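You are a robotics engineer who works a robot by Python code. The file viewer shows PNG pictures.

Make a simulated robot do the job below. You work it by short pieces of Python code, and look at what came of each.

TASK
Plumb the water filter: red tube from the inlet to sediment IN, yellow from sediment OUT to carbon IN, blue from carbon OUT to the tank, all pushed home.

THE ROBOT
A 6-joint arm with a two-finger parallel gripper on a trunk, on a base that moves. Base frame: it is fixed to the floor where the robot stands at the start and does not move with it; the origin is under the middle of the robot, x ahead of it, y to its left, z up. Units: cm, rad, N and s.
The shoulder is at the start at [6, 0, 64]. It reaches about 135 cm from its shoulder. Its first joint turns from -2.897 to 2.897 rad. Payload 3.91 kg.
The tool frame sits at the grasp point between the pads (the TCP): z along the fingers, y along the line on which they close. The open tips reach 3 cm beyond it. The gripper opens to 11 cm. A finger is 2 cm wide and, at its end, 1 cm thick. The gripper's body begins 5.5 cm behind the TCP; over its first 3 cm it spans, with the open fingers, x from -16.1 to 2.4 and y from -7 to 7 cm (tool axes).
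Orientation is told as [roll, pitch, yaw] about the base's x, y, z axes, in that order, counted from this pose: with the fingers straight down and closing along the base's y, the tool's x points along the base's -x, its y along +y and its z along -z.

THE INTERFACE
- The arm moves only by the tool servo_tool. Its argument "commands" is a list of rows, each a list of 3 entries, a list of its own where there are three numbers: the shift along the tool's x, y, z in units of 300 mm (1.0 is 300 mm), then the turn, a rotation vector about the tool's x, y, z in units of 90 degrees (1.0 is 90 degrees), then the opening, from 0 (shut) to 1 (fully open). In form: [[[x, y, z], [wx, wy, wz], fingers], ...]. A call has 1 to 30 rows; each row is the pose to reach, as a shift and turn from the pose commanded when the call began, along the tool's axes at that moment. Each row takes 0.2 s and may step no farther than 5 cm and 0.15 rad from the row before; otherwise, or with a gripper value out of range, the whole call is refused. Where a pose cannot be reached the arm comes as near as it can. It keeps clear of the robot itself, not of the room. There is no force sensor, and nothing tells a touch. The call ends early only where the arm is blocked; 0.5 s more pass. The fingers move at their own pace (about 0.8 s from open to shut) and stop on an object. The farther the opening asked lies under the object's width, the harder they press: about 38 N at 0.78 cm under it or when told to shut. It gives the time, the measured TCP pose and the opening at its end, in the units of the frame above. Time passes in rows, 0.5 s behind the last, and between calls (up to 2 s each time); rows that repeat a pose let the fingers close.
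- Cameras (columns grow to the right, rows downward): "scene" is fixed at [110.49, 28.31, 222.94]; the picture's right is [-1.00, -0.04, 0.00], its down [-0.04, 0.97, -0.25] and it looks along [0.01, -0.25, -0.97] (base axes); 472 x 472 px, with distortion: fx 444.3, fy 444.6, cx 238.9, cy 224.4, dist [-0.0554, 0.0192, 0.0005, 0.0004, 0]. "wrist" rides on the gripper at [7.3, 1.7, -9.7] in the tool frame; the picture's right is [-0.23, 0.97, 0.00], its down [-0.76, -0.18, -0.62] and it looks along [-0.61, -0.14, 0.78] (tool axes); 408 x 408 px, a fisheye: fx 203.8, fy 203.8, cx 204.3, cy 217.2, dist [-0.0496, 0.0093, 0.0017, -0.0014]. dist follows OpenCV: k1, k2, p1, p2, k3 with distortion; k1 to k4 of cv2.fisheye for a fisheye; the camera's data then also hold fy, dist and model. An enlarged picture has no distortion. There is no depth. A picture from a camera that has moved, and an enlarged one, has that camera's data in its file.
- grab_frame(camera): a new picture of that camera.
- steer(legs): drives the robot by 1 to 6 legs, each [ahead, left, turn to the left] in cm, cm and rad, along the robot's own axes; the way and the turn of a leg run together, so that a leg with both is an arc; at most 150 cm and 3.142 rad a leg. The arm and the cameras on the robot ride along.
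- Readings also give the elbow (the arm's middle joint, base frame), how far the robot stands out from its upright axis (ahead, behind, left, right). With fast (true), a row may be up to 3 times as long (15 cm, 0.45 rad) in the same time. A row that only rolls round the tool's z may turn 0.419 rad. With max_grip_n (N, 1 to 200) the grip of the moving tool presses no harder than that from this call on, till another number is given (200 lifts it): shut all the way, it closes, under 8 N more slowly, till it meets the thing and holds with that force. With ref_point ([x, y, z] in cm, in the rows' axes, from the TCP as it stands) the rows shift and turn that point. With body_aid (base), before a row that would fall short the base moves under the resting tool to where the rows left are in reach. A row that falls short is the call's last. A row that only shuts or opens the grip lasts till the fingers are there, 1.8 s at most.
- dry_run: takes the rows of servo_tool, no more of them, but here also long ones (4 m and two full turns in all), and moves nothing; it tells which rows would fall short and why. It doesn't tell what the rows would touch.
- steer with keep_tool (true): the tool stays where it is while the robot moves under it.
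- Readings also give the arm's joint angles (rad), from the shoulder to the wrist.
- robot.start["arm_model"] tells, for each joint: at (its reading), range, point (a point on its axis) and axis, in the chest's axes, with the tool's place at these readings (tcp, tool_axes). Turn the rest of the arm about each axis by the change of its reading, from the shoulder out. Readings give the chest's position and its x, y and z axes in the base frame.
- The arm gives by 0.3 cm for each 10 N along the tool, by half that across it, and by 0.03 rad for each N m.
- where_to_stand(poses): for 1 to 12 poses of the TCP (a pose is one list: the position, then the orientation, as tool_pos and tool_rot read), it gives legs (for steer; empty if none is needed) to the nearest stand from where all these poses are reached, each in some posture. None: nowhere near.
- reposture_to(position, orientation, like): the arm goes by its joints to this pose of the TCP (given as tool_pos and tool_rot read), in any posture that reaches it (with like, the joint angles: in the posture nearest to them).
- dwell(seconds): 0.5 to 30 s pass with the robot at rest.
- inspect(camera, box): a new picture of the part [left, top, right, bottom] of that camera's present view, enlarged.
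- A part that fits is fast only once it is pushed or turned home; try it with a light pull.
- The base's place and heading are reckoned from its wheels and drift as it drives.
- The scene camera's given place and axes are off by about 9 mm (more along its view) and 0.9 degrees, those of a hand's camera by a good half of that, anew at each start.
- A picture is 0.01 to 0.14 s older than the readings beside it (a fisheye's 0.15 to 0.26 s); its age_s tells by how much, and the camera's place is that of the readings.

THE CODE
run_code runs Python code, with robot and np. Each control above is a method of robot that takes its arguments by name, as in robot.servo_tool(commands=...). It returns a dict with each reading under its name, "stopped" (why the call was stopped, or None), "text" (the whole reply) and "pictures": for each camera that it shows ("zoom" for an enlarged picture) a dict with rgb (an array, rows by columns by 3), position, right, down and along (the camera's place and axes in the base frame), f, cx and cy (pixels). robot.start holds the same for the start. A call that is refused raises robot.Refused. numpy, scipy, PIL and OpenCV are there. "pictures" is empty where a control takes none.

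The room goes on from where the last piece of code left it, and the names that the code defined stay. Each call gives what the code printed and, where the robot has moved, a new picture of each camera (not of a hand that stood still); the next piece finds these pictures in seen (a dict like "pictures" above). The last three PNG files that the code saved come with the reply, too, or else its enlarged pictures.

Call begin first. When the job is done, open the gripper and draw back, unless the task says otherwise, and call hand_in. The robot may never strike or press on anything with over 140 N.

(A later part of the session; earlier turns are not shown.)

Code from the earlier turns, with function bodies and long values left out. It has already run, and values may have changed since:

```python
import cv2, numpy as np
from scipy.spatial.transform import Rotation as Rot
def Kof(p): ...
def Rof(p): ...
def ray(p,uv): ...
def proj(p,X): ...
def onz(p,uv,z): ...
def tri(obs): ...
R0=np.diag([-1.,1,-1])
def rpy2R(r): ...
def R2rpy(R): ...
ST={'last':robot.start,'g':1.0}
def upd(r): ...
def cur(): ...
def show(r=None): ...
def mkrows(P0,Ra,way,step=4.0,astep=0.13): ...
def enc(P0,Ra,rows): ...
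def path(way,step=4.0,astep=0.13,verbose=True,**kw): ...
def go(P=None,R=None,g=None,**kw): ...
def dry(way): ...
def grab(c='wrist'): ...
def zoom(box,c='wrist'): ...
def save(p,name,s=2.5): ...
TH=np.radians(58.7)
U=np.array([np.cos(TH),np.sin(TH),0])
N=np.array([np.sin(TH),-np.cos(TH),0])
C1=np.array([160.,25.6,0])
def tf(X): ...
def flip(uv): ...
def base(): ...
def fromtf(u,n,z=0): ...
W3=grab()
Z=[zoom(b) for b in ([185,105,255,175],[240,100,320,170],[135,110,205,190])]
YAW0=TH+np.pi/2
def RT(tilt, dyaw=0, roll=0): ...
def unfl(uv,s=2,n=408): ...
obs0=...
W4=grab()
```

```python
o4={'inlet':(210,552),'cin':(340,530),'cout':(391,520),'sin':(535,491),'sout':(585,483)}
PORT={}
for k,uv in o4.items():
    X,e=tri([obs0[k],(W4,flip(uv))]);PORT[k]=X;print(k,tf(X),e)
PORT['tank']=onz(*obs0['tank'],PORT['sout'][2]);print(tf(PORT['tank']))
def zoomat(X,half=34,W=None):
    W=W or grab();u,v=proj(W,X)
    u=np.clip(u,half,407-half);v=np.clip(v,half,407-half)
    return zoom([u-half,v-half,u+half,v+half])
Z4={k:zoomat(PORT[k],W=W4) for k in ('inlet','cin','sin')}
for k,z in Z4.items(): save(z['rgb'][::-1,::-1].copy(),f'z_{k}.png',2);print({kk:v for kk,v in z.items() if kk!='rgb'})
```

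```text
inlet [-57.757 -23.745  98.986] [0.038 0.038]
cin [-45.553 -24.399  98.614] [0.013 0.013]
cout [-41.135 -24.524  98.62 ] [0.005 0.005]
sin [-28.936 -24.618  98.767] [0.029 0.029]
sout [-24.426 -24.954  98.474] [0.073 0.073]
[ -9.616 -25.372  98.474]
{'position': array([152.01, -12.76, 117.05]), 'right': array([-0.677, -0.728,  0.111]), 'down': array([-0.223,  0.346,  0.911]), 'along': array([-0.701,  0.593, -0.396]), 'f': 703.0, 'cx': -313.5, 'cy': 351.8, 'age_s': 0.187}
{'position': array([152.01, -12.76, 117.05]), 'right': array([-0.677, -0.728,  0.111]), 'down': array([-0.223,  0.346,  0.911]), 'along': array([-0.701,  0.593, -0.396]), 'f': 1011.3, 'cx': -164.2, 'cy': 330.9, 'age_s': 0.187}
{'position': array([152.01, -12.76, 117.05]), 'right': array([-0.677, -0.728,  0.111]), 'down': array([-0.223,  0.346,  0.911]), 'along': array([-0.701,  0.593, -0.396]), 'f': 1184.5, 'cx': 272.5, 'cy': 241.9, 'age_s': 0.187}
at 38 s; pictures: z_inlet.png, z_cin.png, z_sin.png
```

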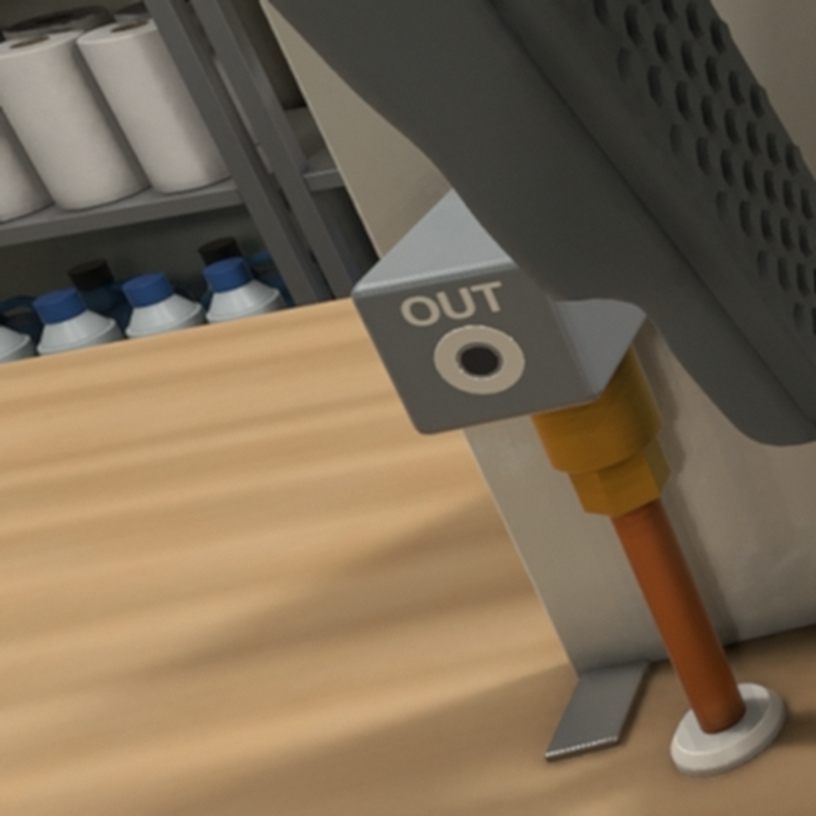

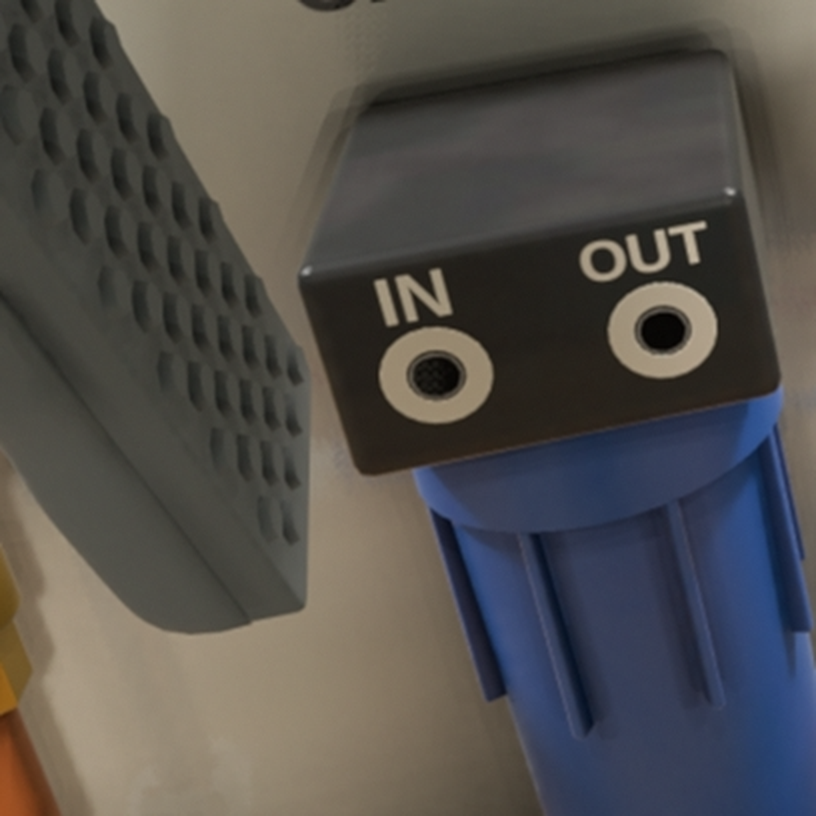

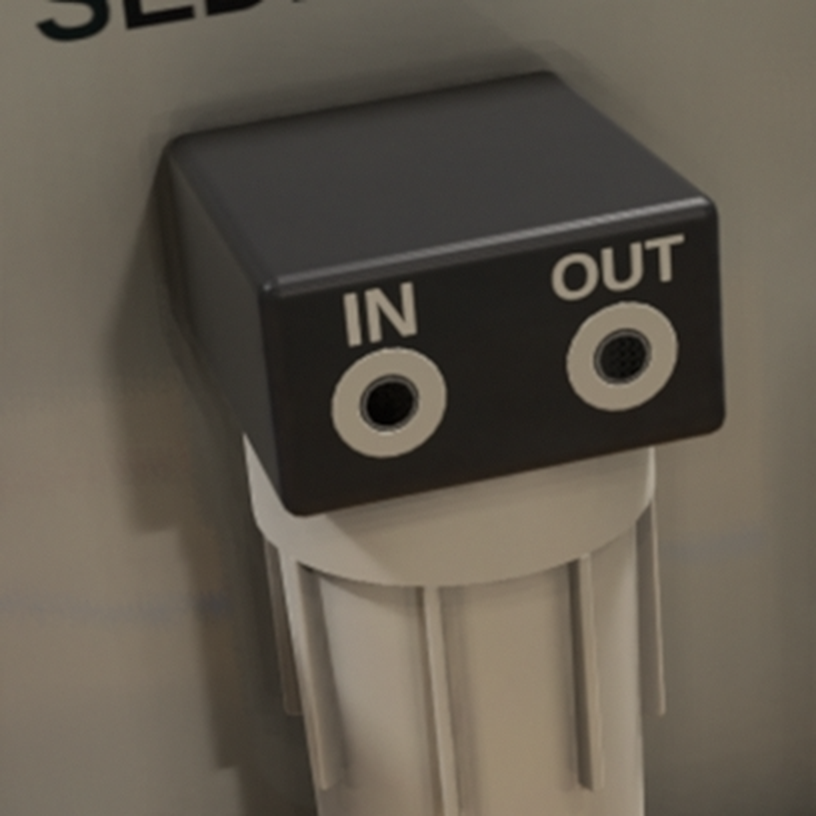

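```python
from scipy.optimize import least_squares
from scipy.ndimage import map_coordinates, gaussian_filter
EZ=np.array([0,0,1.])
BU=PORT['sout']-PORT['inlet'];BU[2]=0;BU/=np.linalg.norm(BU);BN=np.cross(BU,EZ)
CAL={'dt':np.zeros(3),'dr':np.zeros(3)}
def cal(p):
    q=dict(p);R=Rof(p);u,_,vt=np.linalg.svd(R);R=u@vt
    q['position']=np.array(p['position'])+R@CAL['dt'];R=R@Rot.from_rotvec(CAL['dr']).as_matrix()
    q['right'],q['down'],q['along']=R.T;return q
def rect(p,X,a,b,half=3.,res=0.025):
    g=np.arange(-half,half+1e-9,res);A,B=np.meshgrid(g,-g)
    P=X+A[...,None]*a+B[...,None]*b
    uv=proj(p,P.reshape(-1,3)).reshape(len(g),len(g),2).astype(np.float32)
    return cv2.remap(p['rgb'],uv[...,0],uv[...,1],cv2.INTER_LINEAR),g
def ring(z,X,half=2.5,res=0.025,search=1.2):
    p=cal(z);im,g=rect(p,X,BU,EZ,half,res);G=im.astype(float).mean(2)
    k=np.arange(-50,51)*res;r=np.hypot(*np.meshgrid(k,k))
    a=((r>0.6)&(r<0.95)).astype(float);b=(r<0.4).astype(float);c=((r>1.1)&(r<1.25)).astype(float)
    T=a/a.sum()-0.5*b/b.sum()-0.5*c/c.sum()
    s=cv2.filter2D(G,-1,T);A,B=np.meshgrid(g,-g);s[np.hypot(A,B)>search]=-1e9
    i,j=np.unravel_index(s.argmax(),s.shape);c=np.array([g[j],-g[i]]);sc=s.max()
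    Gs=gaussian_filter(G,1.0);th=np.linspace(0,2*np.pi,72,endpoint=False);rr=np.arange(0.8,1.3,0.01)
    for it in range(2):
        pts=[]
        for t in th:
            x=c[0]+rr*np.cos(t);y=c[1]+rr*np.sin(t)
            v=map_coordinates(Gs,[(half-y)/res,(x+half)/res],order=1);d=-np.gradient(v);m=d.argmax()
            w=np.clip(d-0.5*d[m],0,None)*(abs(rr-rr[m])<0.1);rm=(w*rr).sum()/max(w.sum(),1e-9)
            pts.append([c[0]+rm*np.cos(t),c[1]+rm*np.sin(t)])
        pts=np.array(pts)
        f=least_squares(lambda q:np.hypot(*(pts-q[:2]).T)-q[2],[*c,1.05],loss='cauchy',f_scale=0.015);c=f.x[:2]
    Xc=X+c[0]*BU+c[1]*EZ;uv=proj(p,Xc)
    d=np.array([(uv[0]-z['cx'])/z['f'],(uv[1]-z['cy'])/z['f'],1]);d/=np.linalg.norm(d)
    return dict(d=d,X=Xc,off=c,rad=f.x[2],err=np.median(abs(f.fun)),inl=np.mean(abs(f.fun)<0.04),sc=sc,im=im)
OBS=[]
def survey(keys=None,store=True,half=34):
    W=grab();out=[]
    for k in keys or PORT:
        u,v=proj(cal(W),PORT[k])
        if np.hypot(u-204,v-217)>165 or v>275: continue
        z=zoom([u-half,v-half,u+half,v+half]);o=ring(z,PORT[k])
        ok=o['inl']>0.85 and o['sc']>15
        print('  ',k,o['off'],'rad %.3f err %.3f inl %.2f sc %.0f'%(o['rad'],o['err'],o['inl'],o['sc']),ok)
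        if ok and store: OBS.append(dict(k=k,d=o['d'],P=np.array(W['position']),R=Rof(W),t=ST['last']['t'],rad=o['rad'],Xr=o['X']))
        out.append(o['im'])
    return out
ims=survey()
views=[(fromtf(-35,-5,106),RT(0.6)),(fromtf(-50,-6,105),RT(0.55,-0.0)),(fromtf(-18,-6,105),RT(0.55,0.0))]
for P,R in views:
    go(P,R);ims+=survey()
def tile(ims,n=6):
    h,w=ims[0].shape[:2];ims=list(ims)+[np.zeros_like(ims[0])]*(-len(ims)%n)
    return np.vstack([np.hstack(ims[i:i+n]) for i in range(0,len(ims),n)])
save(tile(ims),'t.png',1)
```

```text
inlet [-0.1   -0.067] rad 1.054 err 0.004 inl 1.00 sc 75 True
   cin [-0.102  0.103] rad 1.066 err 0.002 inl 1.00 sc 112 True
   cout [-0.078  0.084] rad 1.069 err 0.002 inl 1.00 sc 115 True
   sin [-0.088 -0.005] rad 1.067 err 0.003 inl 1.00 sc 124 True
   sout [-0.084  0.145] rad 1.075 err 0.003 inl 1.00 sc 101 True
   tank [0.113 0.073] rad 1.135 err 0.038 inl 0.53 sc 22 False
t 39.6 pos [137.44, -1.81, 106.05] rot [-0.004, -0.599, 2.597] w 11.02 q [-0.237, -0.321, 0.0, 1.953, -0.173, 0.93, 0.3] base [191.36, -23.22, 2.599] elbow [199.76, -24.46, 121.91] stopped None
   inlet [0.057 0.069] rad 1.057 err 0.004 inl 1.00 sc 76 True
   cin [0.104 0.284] rad 1.065 err 0.005 inl 0.68 sc 53 False
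   cout [0.141 0.285] rad 1.069 err 0.003 inl 1.00 sc 105 True
   sin [0.194 0.188] rad 1.068 err 0.003 inl 1.00 sc 102 True
   sout [0.227 0.384] rad 1.077 err 0.003 inl 1.00 sc 101 True
   tank [0.57  0.324] rad 1.081 err 0.005 inl 1.00 sc 66 True
t 41.0 pos [128.89, -13.92, 104.99] rot [0.001, -0.555, 2.59] w 11.02 q [-0.531, -0.195, 0.0, 1.859, -0.325, 1.012, 0.648] base [191.36, -23.22, 2.599] elbow [193.17, -20.27, 123.07] stopped None
   inlet [0.138 0.095] rad 1.042 err 0.002 inl 1.00 sc 59 True
   cin [0.257 0.307] rad 1.063 err 0.002 inl 1.00 sc 116 True
   cout [0.283 0.279] rad 1.066 err 0.003 inl 1.00 sc 106 True
   sin [-0.003 -0.058] rad 1.039 err 0.080 inl 0.35 sc 6 False
   sout [0.229 0.364] rad 1.081 err 0.006 inl 1.00 sc 101 True
   tank [0.444 0.279] rad 1.080 err 0.008 inl 0.99 sc 63 True
t 43.1 pos [145.42, 13.54, 104.95] rot [0.004, -0.549, 2.595] w 11.02 q [0.187, -0.295, 0.0, 1.941, 0.12, 0.958, -0.227] base [191.36, -23.23, 2.599] elbow [195.76, -28.45, 122.27] stopped None
   cin [-0.027  0.157] rad 1.075 err 0.005 inl 1.00 sc 90 True
   cout [-0.022  0.137] rad 1.070 err 0.004 inl 1.00 sc 73 True
   sin [0.08  0.065] rad 1.063 err 0.048 inl 0.47 sc 29 False
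   sout [-0.033  0.275] rad 1.066 err 0.002 inl 1.00 sc 99 True
   tank [0.204 0.254] rad 1.071 err 0.003 inl 1.00 sc 67 True
at 43 s; pictures: scene, wrist, t.png
```

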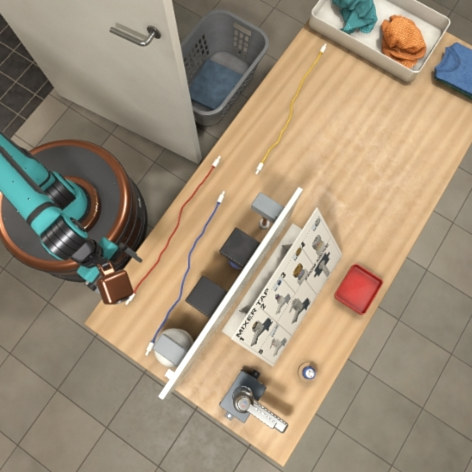

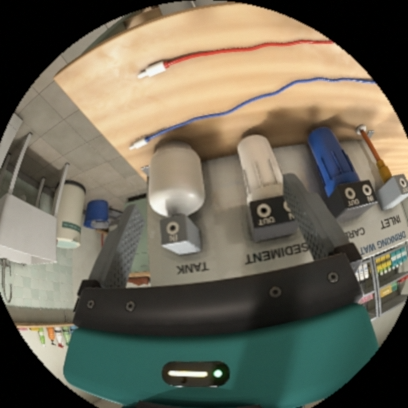

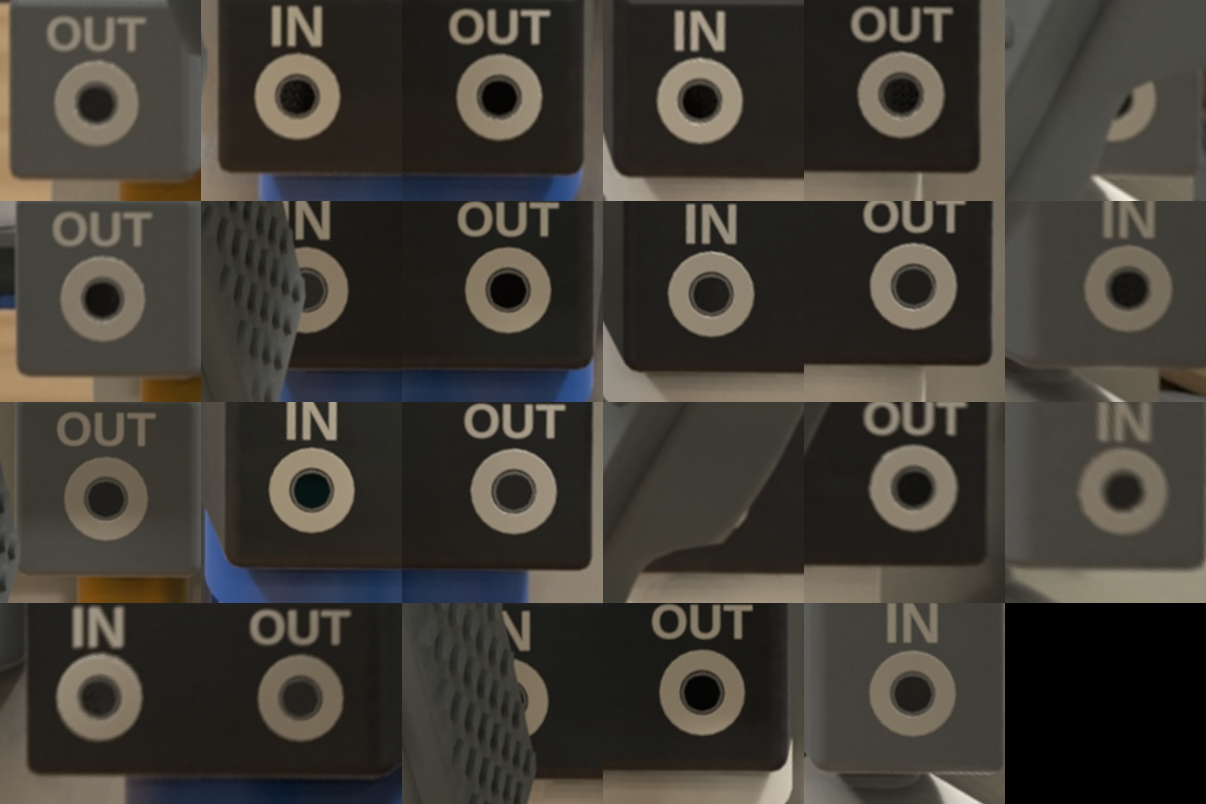

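```python
def dwell(s=0.5): return upd(robot.dwell(seconds=s))
views=[(fromtf(-22,-13,102),RT(0.6,0.5)),(fromtf(-28,-12,100),RT(0.9,0.0,0.0)),(fromtf(-34,-10,103),RT(0.7,0.0,0.5)),(fromtf(-40,-10,103),RT(0.7,0.0,-0.5)),
(fromtf(-46,-13,102),RT(0.6,-0.5)),(fromtf(-52,-14,110),RT(0.15,0.0)),(fromtf(-35,-14,115),RT(0.0,0.0)),(fromtf(-20,-14,112),RT(0.2,0.2))]
for P,R in views:
    go(P,R);dwell();survey()
```

```text
t 44.5 pos [137.56, 13.53, 102.12] rot [-0.003, -0.597, 3.103] w 11.02 q [0.188, -0.166, 0.0, 1.894, 0.445, 0.976, -0.86] base [191.36, -23.23, 2.599] elbow [189.96, -23.58, 123.03] stopped None
   inlet [-0.556 -0.112] rad 1.063 err 0.007 inl 0.99 sc 90 True
   cin [-0.046  1.15 ] rad 1.143 err 0.080 inl 0.33 sc 5 False
   cout [-0.597  0.157] rad 1.003 err 0.041 inl 0.49 sc 26 False
   sin [-0.341  0.032] rad 1.067 err 0.002 inl 1.00 sc 75 True
   sout [-0.435  0.248] rad 1.078 err 0.002 inl 1.00 sc 88 True
   tank [-0.001  0.219] rad 1.085 err 0.003 inl 1.00 sc 66 True
t 46.5 pos [135.25, 7.76, 99.92] rot [-0.005, -0.9, 2.593] w 11.02 q [-0.061, -0.284, 0.0, 2.11, -0.14, 0.421, 0.169] base [191.36, -23.22, 2.599] elbow [196.86, -25.8, 122.21] stopped None
   cin [-0.094  0.429] rad 1.085 err 0.002 inl 1.00 sc 105 True
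   cout [0.014 0.421] rad 1.083 err 0.003 inl 0.76 sc 71 False
   sin [0.271 0.307] rad 1.072 err 0.002 inl 1.00 sc 91 True
   sout [0.309 0.594] rad 1.085 err 0.002 inl 1.00 sc 103 True
   tank [0.822 0.614] rad 1.092 err 0.004 inl 1.00 sc 62 True
t 48.5 pos [133.69, 1.94, 103.05] rot [0.623, -0.603, 2.215] w 11.02 q [-0.017, -0.278, 0.0, 2.03, 0.581, 0.702, -0.113] base [191.36, -23.22, 2.599] elbow [196.33, -26.22, 122.09] stopped None
   inlet [ 0.207 -0.009] rad 1.059 err 0.003 inl 1.00 sc 88 True
   cin [0.238 0.239] rad 1.071 err 0.002 inl 1.00 sc 104 True
   cout [0.304 0.223] rad 1.069 err 0.002 inl 1.00 sc 106 True
   sin [0.4   0.123] rad 1.066 err 0.002 inl 1.00 sc 103 True
   sout [0.425 0.337] rad 1.076 err 0.003 inl 1.00 sc 101 True
t 51.1 pos [130.66, -3.43, 102.9] rot [-0.618, -0.605, 2.973] w 11.02 q [-0.475, -0.188, 0.0, 1.958, -0.824, 1.018, 0.625] base [191.36, -23.22, 2.599] elbow [192.73, -20.44, 123.02] stopped None
   inlet [-0.175 -0.194] rad 1.103 err 0.029 inl 0.54 sc 26 False
   cin [-0.097  0.038] rad 1.071 err 0.002 inl 1.00 sc 97 True
   cout [-0.029  0.025] rad 1.073 err 0.002 inl 1.00 sc 119 True
   sin [ 0.001 -0.079] rad 1.072 err 0.003 inl 1.00 sc 105 True
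   sout [0.109 0.162] rad 1.085 err 0.004 inl 1.00 sc 102 True
   tank [0.543 0.128] rad 1.092 err 0.008 inl 1.00 sc 58 True
t 53.9 pos [125.04, -7.04, 101.88] rot [-0.004, -0.599, 2.101] w 11.02 q [-0.487, -0.072, 0.0, 1.803, -0.555, 1.117, 1.161] base [191.36, -23.22, 2.599] elbow [185.98, -20.09, 123.41] stopped None
   cin [0.712 0.211] rad 1.064 err 0.002 inl 1.00 sc 101 True
   cout [0.756 0.194] rad 1.069 err 0.005 inl 1.00 sc 118 True
   sin [0.566 0.111] rad 1.071 err 0.009 inl 1.00 sc 111 True
   sout [0.806 0.319] rad 1.089 err 0.010 inl 1.00 sc 109 True
   tank [-1.432 -0.38 ] rad 1.096 err 0.049 inl 0.43 sc 3 False
t 56.1 pos [121.13, -11.53, 110.1] rot [-0.004, -0.15, 2.6] w 11.02 q [-0.433, 0.059, 0.0, 1.452, -0.068, 1.491, 0.436] base [191.36, -23.22, 2.599] elbow [178.11, -19.08, 123.01] stopped None
   inlet [0.297 0.105] rad 1.030 err 0.005 inl 1.00 sc 75 True
   cin [0.307 0.018] rad 1.057 err 0.007 inl 1.00 sc 103 True
   cout [ 0.318 -0.036] rad 1.067 err 0.009 inl 0.65 sc 72 False
   sin [-0.017 -0.059] rad 1.069 err 0.011 inl 1.00 sc 89 True
   sout [ 0.229 -0.06 ] rad 1.089 err 0.014 inl 1.00 sc 98 True
t 58.2 pos [129.9, 3.15, 114.93] rot [0.005, 0.002, 2.596] w 11.02 q [-0.15, 0.042, 0.0, 1.379, 0.005, 1.719, 0.155] base [191.36, -23.23, 2.599] elbow [179.62, -17.49, 123.01] stopped None
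   inlet [0.497 0.155] rad 1.034 err 0.010 inl 0.96 sc 75 True
   cin [ 0.153 -0.145] rad 1.055 err 0.013 inl 0.60 sc 36 False
   cout [ 0.138 -0.198] rad 1.057 err 0.008 inl 1.00 sc 90 True
   sin [ 0.019 -0.172] rad 1.058 err 0.009 inl 1.00 sc 97 True
   sout [ 0.039 -0.256] rad 1.079 err 0.011 inl 1.00 sc 101 True
   tank [ 0.347 -0.528] rad 1.086 err 0.013 inl 1.00 sc 68 True
t 60.7 pos [137.53, 15.72, 112.0] rot [0.001, -0.201, 2.795] w 11.02 q [0.113, -0.045, 0.0, 1.538, 0.061, 1.456, -0.311] base [191.36, -23.23, 2.599] elbow [184.83, -18.78, 123.29] stopped None
   cin [-0.375 -0.35 ] rad 1.083 err 0.007 inl 1.00 sc 73 True
   cout [-0.33  -0.389] rad 1.079 err 0.005 inl 1.00 sc 70 True
   sin [-0.071 -0.364] rad 1.068 err 0.005 inl 1.00 sc 99 True
   sout [-0.185 -0.309] rad 1.081 err 0.005 inl 1.00 sc 102 True
   tank [ 0.196 -0.426] rad 1.088 err 0.006 inl 1.00 sc 60 True
at 61 s; pictures: scene, wrist, 123_zoom.png, 124_zoom.png, 125_zoom.png
```

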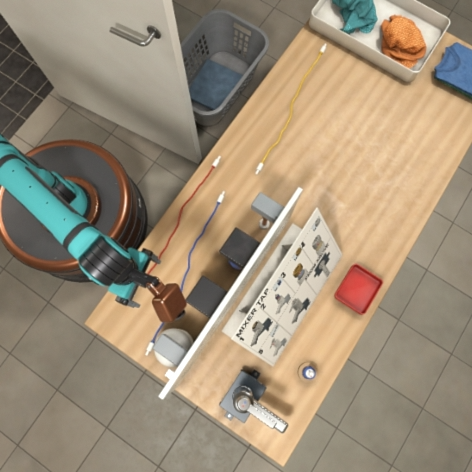

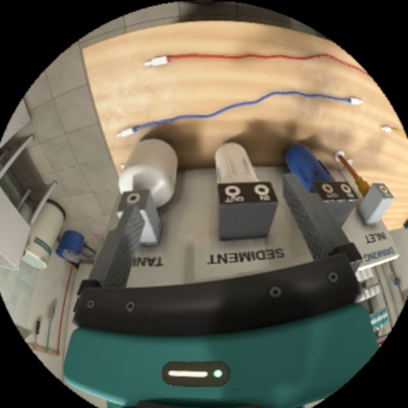

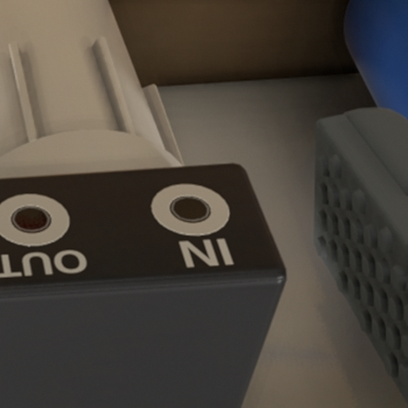

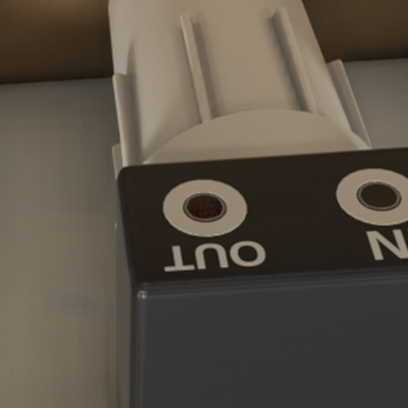

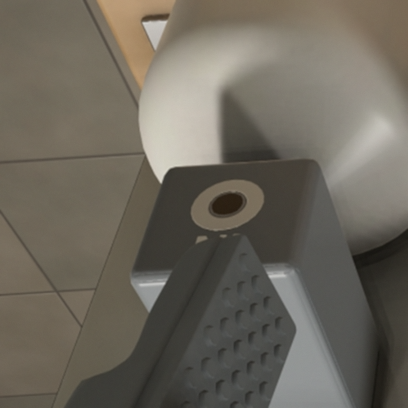

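```python
KEYS=['inlet','cin','cout','sin','sout','tank']
def BA(sp=0.04,sr=0.002,verbose=True):
    ts=sorted({o['t'] for o in OBS});n=len(ts)
    def res(x):
        dt,dr=x[:3],x[3:6];X=x[6:24].reshape(6,3);V=x[24:24+6*n].reshape(n,6);out=[]
        Rd=Rot.from_rotvec(dr).as_matrix();RV=Rot.from_rotvec(V[:,3:]).as_matrix()
        for o in OBS:
            i=ts.index(o['t']);R=RV[i]@o['R'];P=o['P']+V[i,:3]+R@dt;R=R@Rd
            d=R.T@(X[KEYS.index(o['k'])]-P);d/=np.linalg.norm(d);out.append((d-o['d'])/0.0005)
        return np.concatenate(out+[V[:,:3].ravel()/sp,V[:,3:].ravel()/sr,dt/0.5,dr/0.01])
    x0=np.r_[CAL['dt'],CAL['dr'],np.ravel([PORT[k] for k in KEYS]),np.zeros(6*n)]
    f=least_squares(res,x0,loss='soft_l1',f_scale=2);x=f.x;C=np.linalg.inv(f.jac.T@f.jac);sd=np.sqrt(np.diag(C))
    CAL['dt'],CAL['dr']=x[:3],x[3:6]
    for i,k in enumerate(KEYS): PORT[k]=x[6+3*i:9+3*i]
    if verbose:
        print('dt',x[:3],sd[:3],'dr',x[3:6]*1000,sd[3:6]*1000,'rms',np.sqrt(np.mean(f.fun[:3*len(OBS)]**2)))
        for i,k in enumerate(KEYS): print(k,PORT[k],tf(PORT[k]),sd[6+3*i:9+3*i])
        V=x[24:].reshape(n,6);print(np.c_[ts,V[:,:3],V[:,3:]*1000])
    return f
f=BA()
```

```text
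dt [-0.196 -0.802 -0.345] [0.084 0.067 0.089] dr [-1.755 -8.328  1.105] [2.001 1.587 1.745] rms 0.25965599221949204
inlet [110.287 -11.314  98.276] [-57.368 -23.3    98.276] [0.074 0.084 0.074]
cin [116.518  -0.712  98.286] [-45.073 -23.484  98.286] [0.058 0.075 0.059]
cout [118.738   3.083  98.285] [-40.676 -23.559  98.285] [0.057 0.073 0.056]
sin [124.855  13.532  98.286] [-28.57  -23.76   98.286] [0.061 0.069 0.055]
sout [127.086  17.327  98.286] [-24.169 -23.826  98.286] [0.064 0.069 0.057]
tank [134.581  30.088  98.293] [ -9.371 -24.05   98.293] [0.078 0.084 0.071]
[[38.5    0.004  0.035 -0.001  1.672 -0.336 -1.899]
 [39.6   -0.085  0.047 -0.063 -0.8   -1.628  0.932]
 [41.    -0.006 -0.004 -0.03   0.023 -2.765 -0.047]
 [43.1    0.098 -0.029  0.024 -2.169  0.924  1.959]
 [45.     0.025 -0.     0.011 -0.047  0.287 -0.288]
 [47.    -0.048 -0.035 -0.002 -0.278  0.138  1.181]
 [49.     0.027  0.049  0.019  2.174  0.203 -3.641]
 [51.6   -0.017  0.012  0.018  0.309  1.565  0.642]
 [54.4    0.003 -0.037  0.015  0.147  0.307 -1.435]
 [56.6    0.007 -0.039 -0.006 -0.987 -1.179  1.192]
 [58.7    0.035  0.008  0.013  0.07  -1.292  0.363]
 [61.2   -0.038 -0.002 -0.01  -1.417  2.339 -0.514]]
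at 61 s; pictures: none, as the robot has not moved
```

```python
Pp=np.array([PORT[k] for k in KEYS]);BU=np.linalg.svd(Pp-Pp.mean(0))[2][0];BU*=np.sign(BU@U);BU[2]=0;BU/=np.linalg.norm(BU);BN=np.cross(BU,EZ)
O=PORT['tank']+BU*10;O[2]=0
def bf(X): X=np.array(X,float)-O; return np.stack([X@BU,X@BN,X[...,2]],-1)
def fb(u,n,z): return O+u*BU+n*BN+z*EZ
YAW0=np.arctan2(-BN[1],-BN[0]);print(YAW0,np.degrees(np.arctan2(BU[1],BU[0])))
for k in KEYS: print(k,bf(PORT[k]))
X,e=tri([(cal(W4),flip((172,863))),(cal(W3),flip((233,908)))]);print('redL',bf(X),e);RL=X
X,e=tri([(cal(W4),flip((768,716))),(cal(W3),flip((632,834)))]);print('redR',bf(X),e);RR=X
X,e=tri([(cal(W4),flip((275,790))),(cal(W3),flip((298,859)))]);print('blueL',bf(X),e);BL=X
X,e=tri([(cal(W4),flip((762,602))),(cal(W3),flip((653,736)))]);print('blueR',bf(X),e);BR=X
X,e=tri([(cal(W4),flip((145,751))),(cal(W3),flip((203,829)))]);print('yelR',bf(X),e);YR=X
print('board top',bf(tri([(cal(W4),flip((452,365))),(cal(W3),flip((406,586)))])[0]))
print('corner',bf(tri([(cal(W4),flip((913,706))),(cal(W3),flip((756,833)))])[0]))
path([(fb(-35,20,112),RT(0.3)),(RL+[0,0,16],RT(0.3,np.pi/2),0.35)]);dwell()
Wa=grab();Za=zoomat(RL,40,cal(Wa));save(Za['rgb'],'z.png',2)
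Zf=zoom([150,150,260,300]);save(Zf,'zf.png',2)
```

```text
2.6110943392194184 59.604685547773165
inlet [-58.003  -0.007  98.276]
cin [-45.706   0.003  98.286]
cout [-41.309  -0.003  98.285]
sin [-29.202  -0.013  98.286]
sout [-24.799  -0.009  98.286]
tank [-10.     -0.     98.293]
redL [-67.038  20.95   80.661] [0.011 0.011]
redR [-13.825  17.429  80.139] [0.031 0.031]
blueL [-57.603  11.945  79.831] [0.014 0.014]
blueR [-4.837  3.297 80.456] [0.141 0.141]
yelR [-73.726   7.497  80.737] [0.107 0.107]
board top [-33.514  -9.317 108.028]
corner [ 1.194 24.889 78.906]
t 66.1 pos [123.68, -29.65, 96.79] rot [0.001, -0.301, -2.103] w 3.91 q [-0.616, 0.0, 0.0, 1.775, 0.265, 1.201, -1.04] base [191.36, -23.22, 2.599] elbow [181.67, -20.54, 123.42] stopped None
at 67 s; pictures: scene, wrist, z.png, zf.png
```

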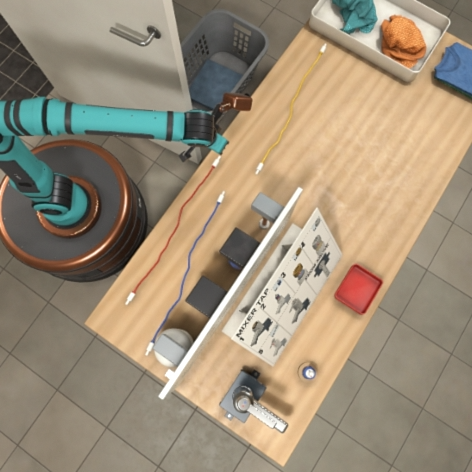

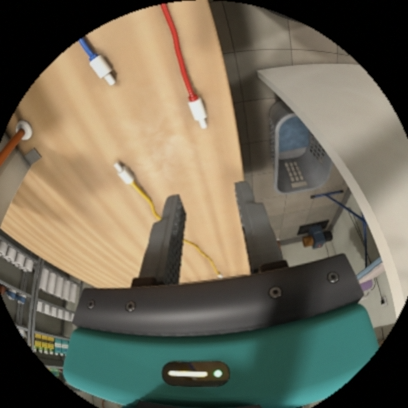

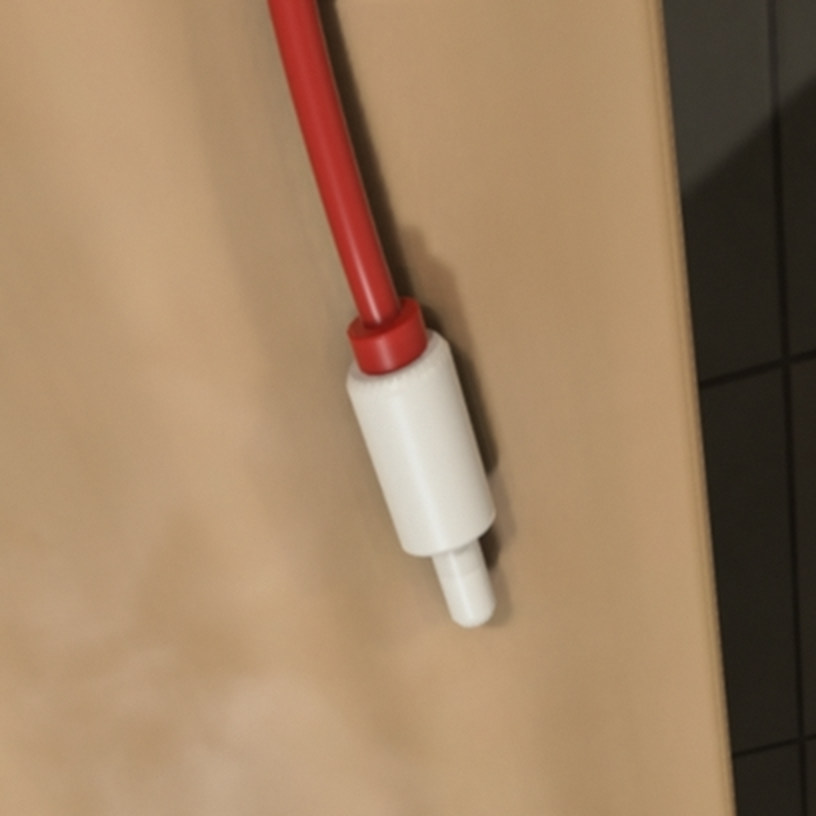

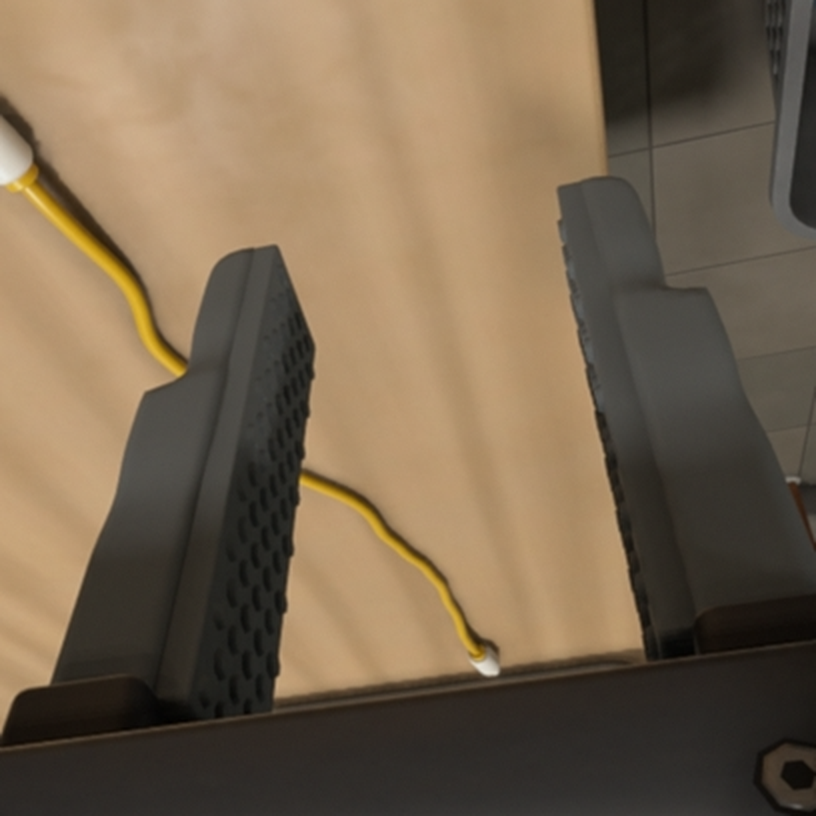

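```python
PM=dict(r1=0.8,L1=2.6,r2=0.38,L2=1.6,b1=0.12,b2=0.3)
def sdf(s,r,m):
    # s along axis from sleeve's front face (forward +), r radial
    def rc(s0,s1,R,b):
        a=np.abs(s-(s0+s1)/2)-((s1-s0)/2-b);c=r-(R-b)
        return np.hypot(np.maximum(a,0),np.maximum(c,0))+np.minimum(np.maximum(a,c),0)-b
    return np.minimum(rc(-m['L1'],0,m['r1'],m['b1']),rc(-1,m['L2'],m['r2'],m['b2']))
def raysd(o,D,F,a,m):
    t0=D@(F-o);lo=t0-5;hi=t0+5
    for n in (81,21,21):
        T=lo[:,None]+(hi-lo)[:,None]*np.linspace(0,1,n);X=o+D[:,None]*T[...,None]-F
        s=X@a;r=np.sqrt(np.maximum((X**2).sum(-1)-s**2,0));v=sdf(s,r,m);i=v.argmin(1);tb=T[np.arange(len(D)),i];st=(hi-lo)/(n-1);lo=tb-st;hi=tb+st
    return v.min(1)
def contour(z,seed,thr=0.8,vmin=90):
    im=cv2.GaussianBlur(z['rgb'].astype(np.float32),(0,0),0.8);mx=im.max(2);mn=im.min(2)
    M=((mn/(mx+1)>thr)&(mx>vmin)).astype(np.uint8);M=cv2.morphologyEx(M,cv2.MORPH_OPEN,np.ones((3,3)))
    n,lab,stt,cen=cv2.connectedComponentsWithStats(M)
    c=[i for i in range(1,n) if stt[i,4]>300];i=min(c,key=lambda i:np.linalg.norm(cen[i]-seed))
    M=(lab==i).astype(np.uint8);C=max(cv2.findContours(M,cv2.RETR_EXTERNAL,cv2.CHAIN_APPROX_NONE)[0],key=len)[:,0].astype(float)
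    M=cv2.fillPoly(M,[C.astype(np.int32)],1)
    Ms=gaussian_filter(M.astype(float),2);gy,gx=np.gradient(Ms);nn=-np.c_[map_coordinates(gx,C[:,::-1].T,order=1),map_coordinates(gy,C[:,::-1].T,order=1)];nn/=np.linalg.norm(nn,axis=1)[:,None]+1e-9
    tt=np.arange(-3,3.01,0.25);Q=C[:,None]+nn[:,None]*tt[None,:,None]
    v=map_coordinates(mn,[Q[...,1],Q[...,0]],order=1,mode='nearest');d=-np.gradient(v,axis=1);w=np.clip(d-0.5*d.max(1)[:,None],0,None)+1e-9
    Cs=C+nn*((w*tt).sum(1)/w.sum(1))[:,None]
    out=C+nn*4;col=np.stack([map_coordinates(im[...,k],out[:,::-1].T,order=1,mode='nearest') for k in range(3)],1)
    r,g,b=col.T+1
    tube=(g/r<0.45)|(b/r>1.25)|((b/r<0.36)&(r>110))
    tube=np.convolve(np.r_[tube[-3:],tube,tube[:3]],np.ones(7),'valid')>0
    return Cs[~tube][::2]
def dirv(yaw,pit): return np.cos(pit)*(np.cos(yaw)*(-BN)+np.sin(yaw)*(-BU))+np.sin(pit)*EZ   # yaw 0 = into the board, + to the left
def outline(z,F,a,m=None,pts=None):
    m=m or PM;p=cal(z);im=cv2.resize(z['rgb'],None,fx=2,fy=2,interpolation=cv2.INTER_CUBIC)
    e1=np.cross(a,[0.1,0.2,1]);e1/=np.linalg.norm(e1);e2=np.cross(a,e1);th=np.linspace(0,2*np.pi,60)
    for s,r in ((0,m['r1']),(-m['L1'],m['r1']),(0,m['r2']),(m['L2']-m['b2'],m['r2'])):
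        uv=proj(p,F+s*a+r*(np.outer(np.cos(th),e1)+np.outer(np.sin(th),e2)));cv2.polylines(im,[((uv*2+.5)*8).astype(np.int32)],True,(0,200,0),1,cv2.LINE_AA,3)
    if pts is not None:
        for q in pts: cv2.circle(im,tuple(int(round(x)) for x in q*2+.5),1,(255,0,255),-1)
    return im
PV=[Za]
for P,R in [(RL+[0,0,9],RT(0.5,np.pi/2)),(RL+[0,0,9],RT(0.35,0.1))]:
    go(P,R,1.0);dwell();PV.append(zoomat(RL,45,cal(grab())))
CC=[contour(z,proj(cal(z),RL)) for z in PV]
def resf(x):
    m=dict(PM,r1=x[5],L1=x[6],r2=x[7],L2=x[8],b1=x[9],b2=x[10]);a=dirv(x[3],x[4]);V=x[11:].reshape(-1,3)
    return np.concatenate([raysd(cal(z)['position']+V[i],ray(cal(z),c),x[:3],a,m)/0.02 for i,(z,c) in enumerate(zip(PV,CC))]+[V.ravel()/0.01])
f=least_squares(resf,[*(RL-BU),np.pi/2,0,.8,2.6,.38,1.6,.12,.3]+[0]*9,loss='soft_l1',diff_step=None,x_scale=0.1,max_nfev=60)
x=f.x;print(bf(x[:3]),x[3:],np.sqrt(np.mean(f.fun**2)))
m=dict(PM,r1=x[5],L1=x[6],r2=x[7],L2=x[8],b1=x[9],b2=x[10])
save(np.hstack([outline(z,x[:3],dirv(x[3],x[4]),m,c) for z,c in zip(PV,CC)]),'t.png',0.8)
```

```text
t 67.6 pos [123.94, -29.72, 89.65] rot [-0.002, -0.496, -2.099] w 11.01 q [-0.564, -0.005, 0.0, 1.943, 0.504, 0.986, -1.257] base [191.36, -23.22, 2.599] elbow [181.79, -20.01, 123.28] stopped None
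t 70.9 pos [123.8, -29.71, 89.67] rot [0.008, -0.352, 2.703] w 11.01 q [-0.763, -0.012, 0.0, 1.927, -0.255, 0.951, 0.777] base [191.36, -23.22, 2.599] elbow [182.22, -20.88, 123.66] stopped None
[-67.7    21.023  81.129] [ 1.617 -0.116  0.699  2.48   0.337  1.722 -2.367  0.293 -0.156 -0.046 -0.004  0.004  0.002 -0.002  0.4    0.013  0.619] 4.675593555687755
at 71 s; pictures: scene, wrist, t.png
```

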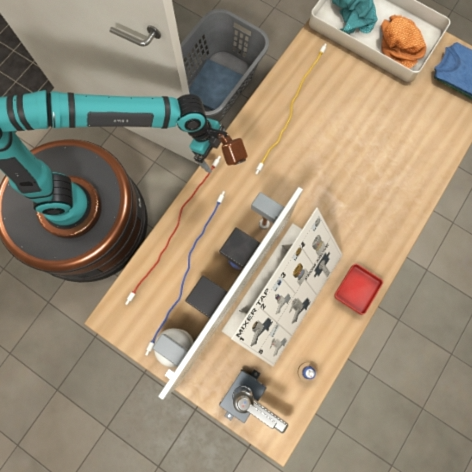

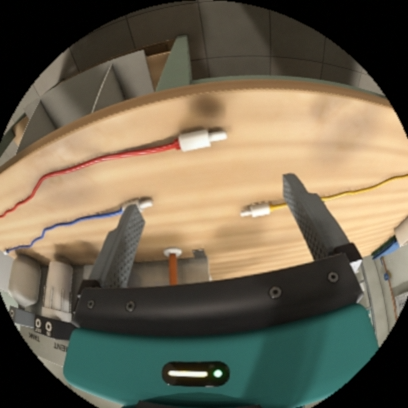

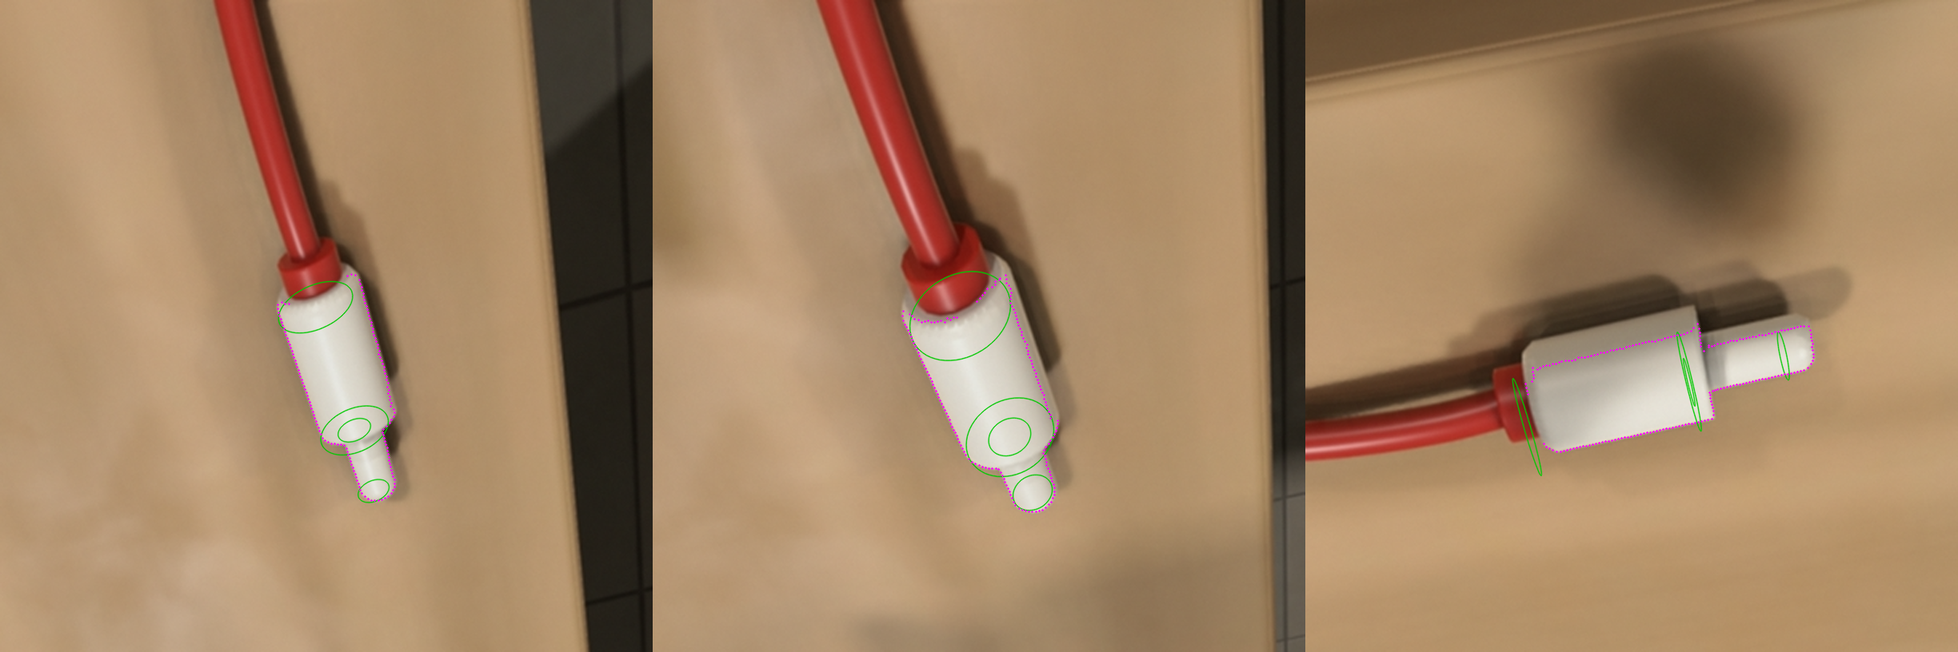

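```python
PM=dict(r1=0.8,L1=2.5,r2=0.38,L2=1.5,b1=0.18,b2=0.28,r3=0.55,L3=0.5)
NT=72;THS=np.linspace(0,2*np.pi,NT,endpoint=False)
def profs(m):
    q=np.linspace(0,np.pi/2,5)
    return [np.array([(-m['L1'],m['r1']-m['b1']),(-m['L1']+m['b1'],m['r1']),(-0.02,m['r1']),(0,m['r1']-0.02)]),
            np.array([(0,m['r2'])]+[(m['L2']-m['b2']+m['b2']*np.sin(t),m['r2']-m['b2']+m['b2']*np.cos(t)) for t in q]),
            np.array([(-m['L1']-m['L3'],m['r3']),(-m['L1'],m['r3'])])]
def cloud(F,a,m):
    e1=np.cross(a,EZ);e1/=np.linalg.norm(e1);e2=np.cross(a,e1);c=np.outer(np.cos(THS),e1)+np.outer(np.sin(THS),e2)
    return [(F+pr[:,0,None,None]*a+pr[:,1,None,None]*c).reshape(-1,3) for pr in profs(m)]
def pp(p,X):
    c=(X-p['position'])@Rof(p);return np.stack([p['f']*c[...,0]/c[...,2]+p['cx'],p['f']*c[...,1]/c[...,2]+p['cy']],-1)
def sil(p,F,a,m,sp=3):
    cl=cloud(F,a,m);uv=[pp(p,c) for c in cl];H=[cv2.convexHull(u.astype(np.float32),returnPoints=False)[:,0] for u in uv]
    off=np.cumsum([0]+[len(c) for c in cl]);out=[]
    for k in range(len(cl)):
        h=H[k];P=uv[k][h];Q=np.roll(P,-1,0);L=np.linalg.norm(Q-P,axis=1);cs=np.r_[0,np.cumsum(L)];cen=P.mean(0)
        for s in np.arange(0,cs[-1],sp):
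            i=np.searchsorted(cs,s,'right')-1;w=(s-cs[i])/L[i];q=P[i]*(1-w)+Q[i]*w;t=(Q[i]-P[i])/L[i];n=np.array([t[1],-t[0]]);n*=np.sign(n@(q-cen))
            if any(cv2.pointPolygonTest(uv[j][H[j]].astype(np.float32),(float(q[0]),float(q[1])),True)>-2 for j in range(len(cl)) if j!=k): continue
            out.append((off[k]+h[i],off[k]+h[(i+1)%len(h)],w,*q,*n,k))
    return np.array(out)
def edges(z,S,rng):
    im=cv2.GaussianBlur(z['rgb'].astype(np.float32),(0,0),0.8);tt=np.arange(-rng,rng+.01,0.5);Q=S[:,None,3:5]+S[:,None,5:7]*tt[None,:,None]
    v=np.stack([map_coordinates(im[...,k],[Q[...,1],Q[...,0]],order=1,mode='nearest') for k in range(3)],-1)
    d=np.linalg.norm(np.gradient(v,axis=1),axis=2);dd=d*np.exp(-0.5*(tt/(0.7*rng))**2);i=dd.argmax(1);dm=d[np.arange(len(d)),i]
    w=np.clip(d-0.6*dm[:,None],0,None)*(abs(tt[None]-tt[i][:,None])<=1.5)+1e-9;t=(w*tt).sum(1)/w.sum(1)
    return S[:,3:5]+S[:,5:7]*t[:,None],dm
def fitplug(zs,x0,free=(),m0=None,prior=None,rngs=(14,10,6,4,3),vs=0.06,masks=None):
    # x: bf position of the sleeve's front face (3), yaw, pitch
    m=dict(m0 or PM);ps=[cal(z) for z in zs];nv=len(zs);x=np.r_[x0,[m[k] for k in free],np.zeros(3*nv)];nf=len(free)
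    def un(x): return fb(*x[:3]),dirv(x[3],x[4]),dict(m,**dict(zip(free,x[5:5+nf]))),x[5+nf:].reshape(nv,3)
    for rg in rngs:
        F,a,mm,V=un(x);D=[]
        for i,p in enumerate(ps):
            S=sil(p,F+V[i],a,mm);E,dm=edges(zs[i],S,rg);ok=(dm>1.5)&(S[:,3:5].min(1)>2)&(S[:,3:5].max(1)<405)
            if masks is not None: ok&=masks[i](S)
            D.append((S[ok],E[ok]))
        def res(x):
            F,a,mm,V=un(x);C=np.vstack(cloud(F,a,mm));o=[]
            for i,(S,E) in enumerate(D):
                X=C[S[:,0].astype(int)]*(1-S[:,2:3])+C[S[:,1].astype(int)]*S[:,2:3]+V[i];o.append(((pp(ps[i],X)-E)*S[:,5:7]).sum(1))
            return np.concatenate(o)
        def full(x):
            r=res(x);s=max(0.5,rg/6);r=np.sign(r)*s*np.sqrt(np.log1p((r/s)**2))
            return np.concatenate([r/2,x[5+nf:]/vs]+([prior(x)] if prior else []))
        f=least_squares(full,x,x_scale=0.1,max_nfev=30);x=f.x
    F,a,mm,V=un(x);r=res(x);ims=[]
    for i,p in enumerate(ps):
        im=cv2.resize(zs[i]['rgb'],None,fx=2,fy=2,interpolation=cv2.INTER_CUBIC)
        for q in sil(p,F+V[i],a,mm)[:,3:5]: cv2.circle(im,tuple(int(round(t)) for t in q*2+.5),1,(0,160,0),-1)
        ims.append(im)
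    sd=np.sqrt(np.diag(np.linalg.pinv(f.jac.T@f.jac)))
    print('fit',x[:5],'sd',sd[:5],{k:round(mm[k],3) for k in free},'med %.2f inl %.2f'%(np.median(abs(r)),np.mean(abs(r)<1.2)),V.ravel())
    return x[:5],mm,ims
x,m,ims=fitplug(PV,[-68.1,21,80.3,1.6,0],rngs=(25,20,14,10))
x,m,ims=fitplug(PV,x,free=list(PM),rngs=(10,8,6,4,3,3))
save(np.hstack(ims),'t.png',0.8)
```

```text
fit [-67.784  21.106  80.906   1.639   0.024] sd [0.04  0.037 0.053 0.004 0.008] {} med 0.44 inl 0.80 [ 0.066  0.061 -0.032 -0.031  0.081  0.019 -0.035 -0.142  0.014]
fit [-67.888  21.04   80.697   1.632  -0.001] sd [0.052 0.042 0.084 0.004 0.008] {'r1': np.float64(0.801), 'L1': np.float64(2.605), 'r2': np.float64(0.396), 'L2': np.float64(1.603), 'b1': np.float64(0.124), 'b2': np.float64(0.217), 'r3': np.float64(0.542), 'L3': np.float64(0.504)} med 0.12 inl 0.99 [ 0.108  0.046 -0.049 -0.035 -0.001  0.044 -0.073 -0.045  0.005]
at 71 s; pictures: t.png
```

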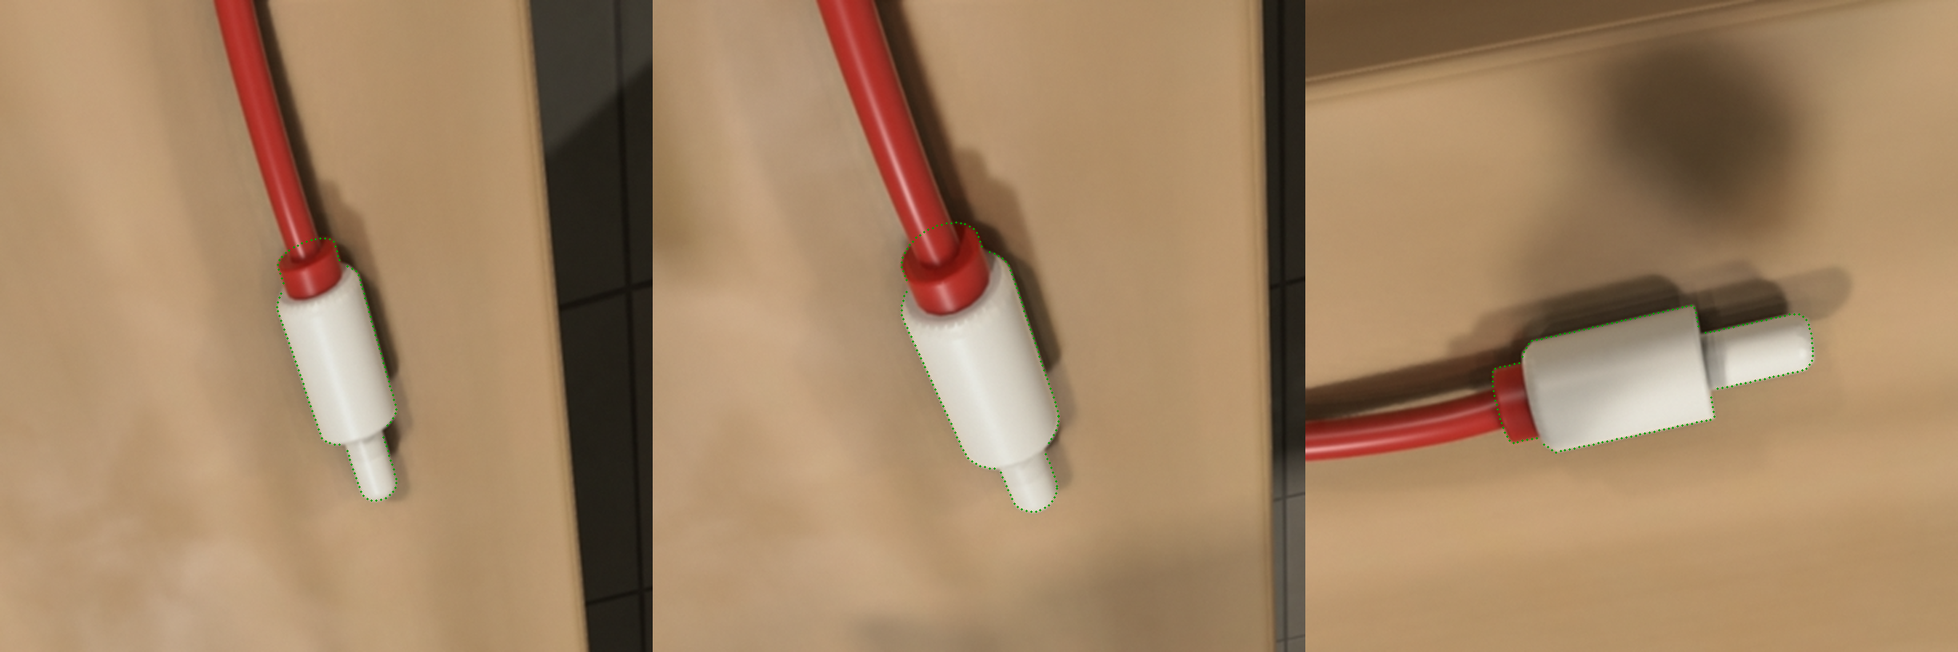

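```python
PM=dict(r1=0.8,L1=2.6,r2=0.397,L2=1.6,b1=0.124,b2=0.217,r3=0.545,L3=0.5);xRL=x.copy();ZP=80.7
def onplane(p,uv,X,n):
    d=ray(p,uv);o=np.array(p['position']);return o+d*((X-o)@n)/(d@n)
z0=cal(Z[0])
for uv in ((327,380),(603,308),(352,495),(618,428)): print('face',bf(onplane(z0,unfl(uv),O,BN)))
zt=bf(onplane(z0,unfl((465,345)),O,BN))[2]
for uv in ((300,187),(543,128)): X=onz(z0,unfl(uv),zt);print('back',bf(X))
for n in (-9,-10):
    print(n,[bf(onplane(cal(Z[1]),unfl(uv),O+n*BN,BN)) for uv in ((0,143),(400,65))])
# camera in the tool frame
P,R=cur();W=grab();TC=(R.T@(W['position']-P),R.T@Rof(W));print(TC)
def toolcam(z):
    q=dict(z);q['position']=TC[0];q['right'],q['down'],q['along']=TC[1].T;return cal(q)
zf=toolcam(Zf)
for uv,y in (((275,245),-1.955),((314,350),-1.955),((558,188),1.955)):
    uv=np.array(uv)/2-.25
    print('y',onplane(zf,uv,np.array([0,y,0]),np.array([0,1.,0])),'z3',onplane(zf,uv,np.array([0,0,3.]),np.array([0,0,1.])))
print(zf['position'])
zs=robot.inspect(camera='scene',box=[170,100,270,200])
```

```text
face [-30.987   0.    101.269]
face [-22.769  -0.    101.331]
face [-30.986  -0.     96.713]
face [-22.816   0.     96.572]
back [-31.027  -8.637 101.263]
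back [-22.788  -8.7   101.263]
-9 [array([-63.333,  -9.   , 110.01 ]), array([-48.53 ,  -9.   , 109.596])]
-10 [array([-64.008, -10.   , 109.385]), array([-48.919, -10.   , 108.963])]
(array([ 7.293,  1.765, -9.793]), array([[-0.226, -0.762, -0.607],
       [ 0.974, -0.177, -0.14 ],
       [-0.001, -0.623,  0.782]]))
y [ 0.917 -1.955  3.027] z3 [ 0.933 -1.947  3.   ]
y [-1.072 -1.955  3.024] z3 [-1.054 -1.948  3.   ]
y [ 4.841  1.955 -3.807] z3 [0.92 2.18 3.  ]
[ 8.158  1.765 -9.564]
at 71 s; pictures: 143_zoom.png
```

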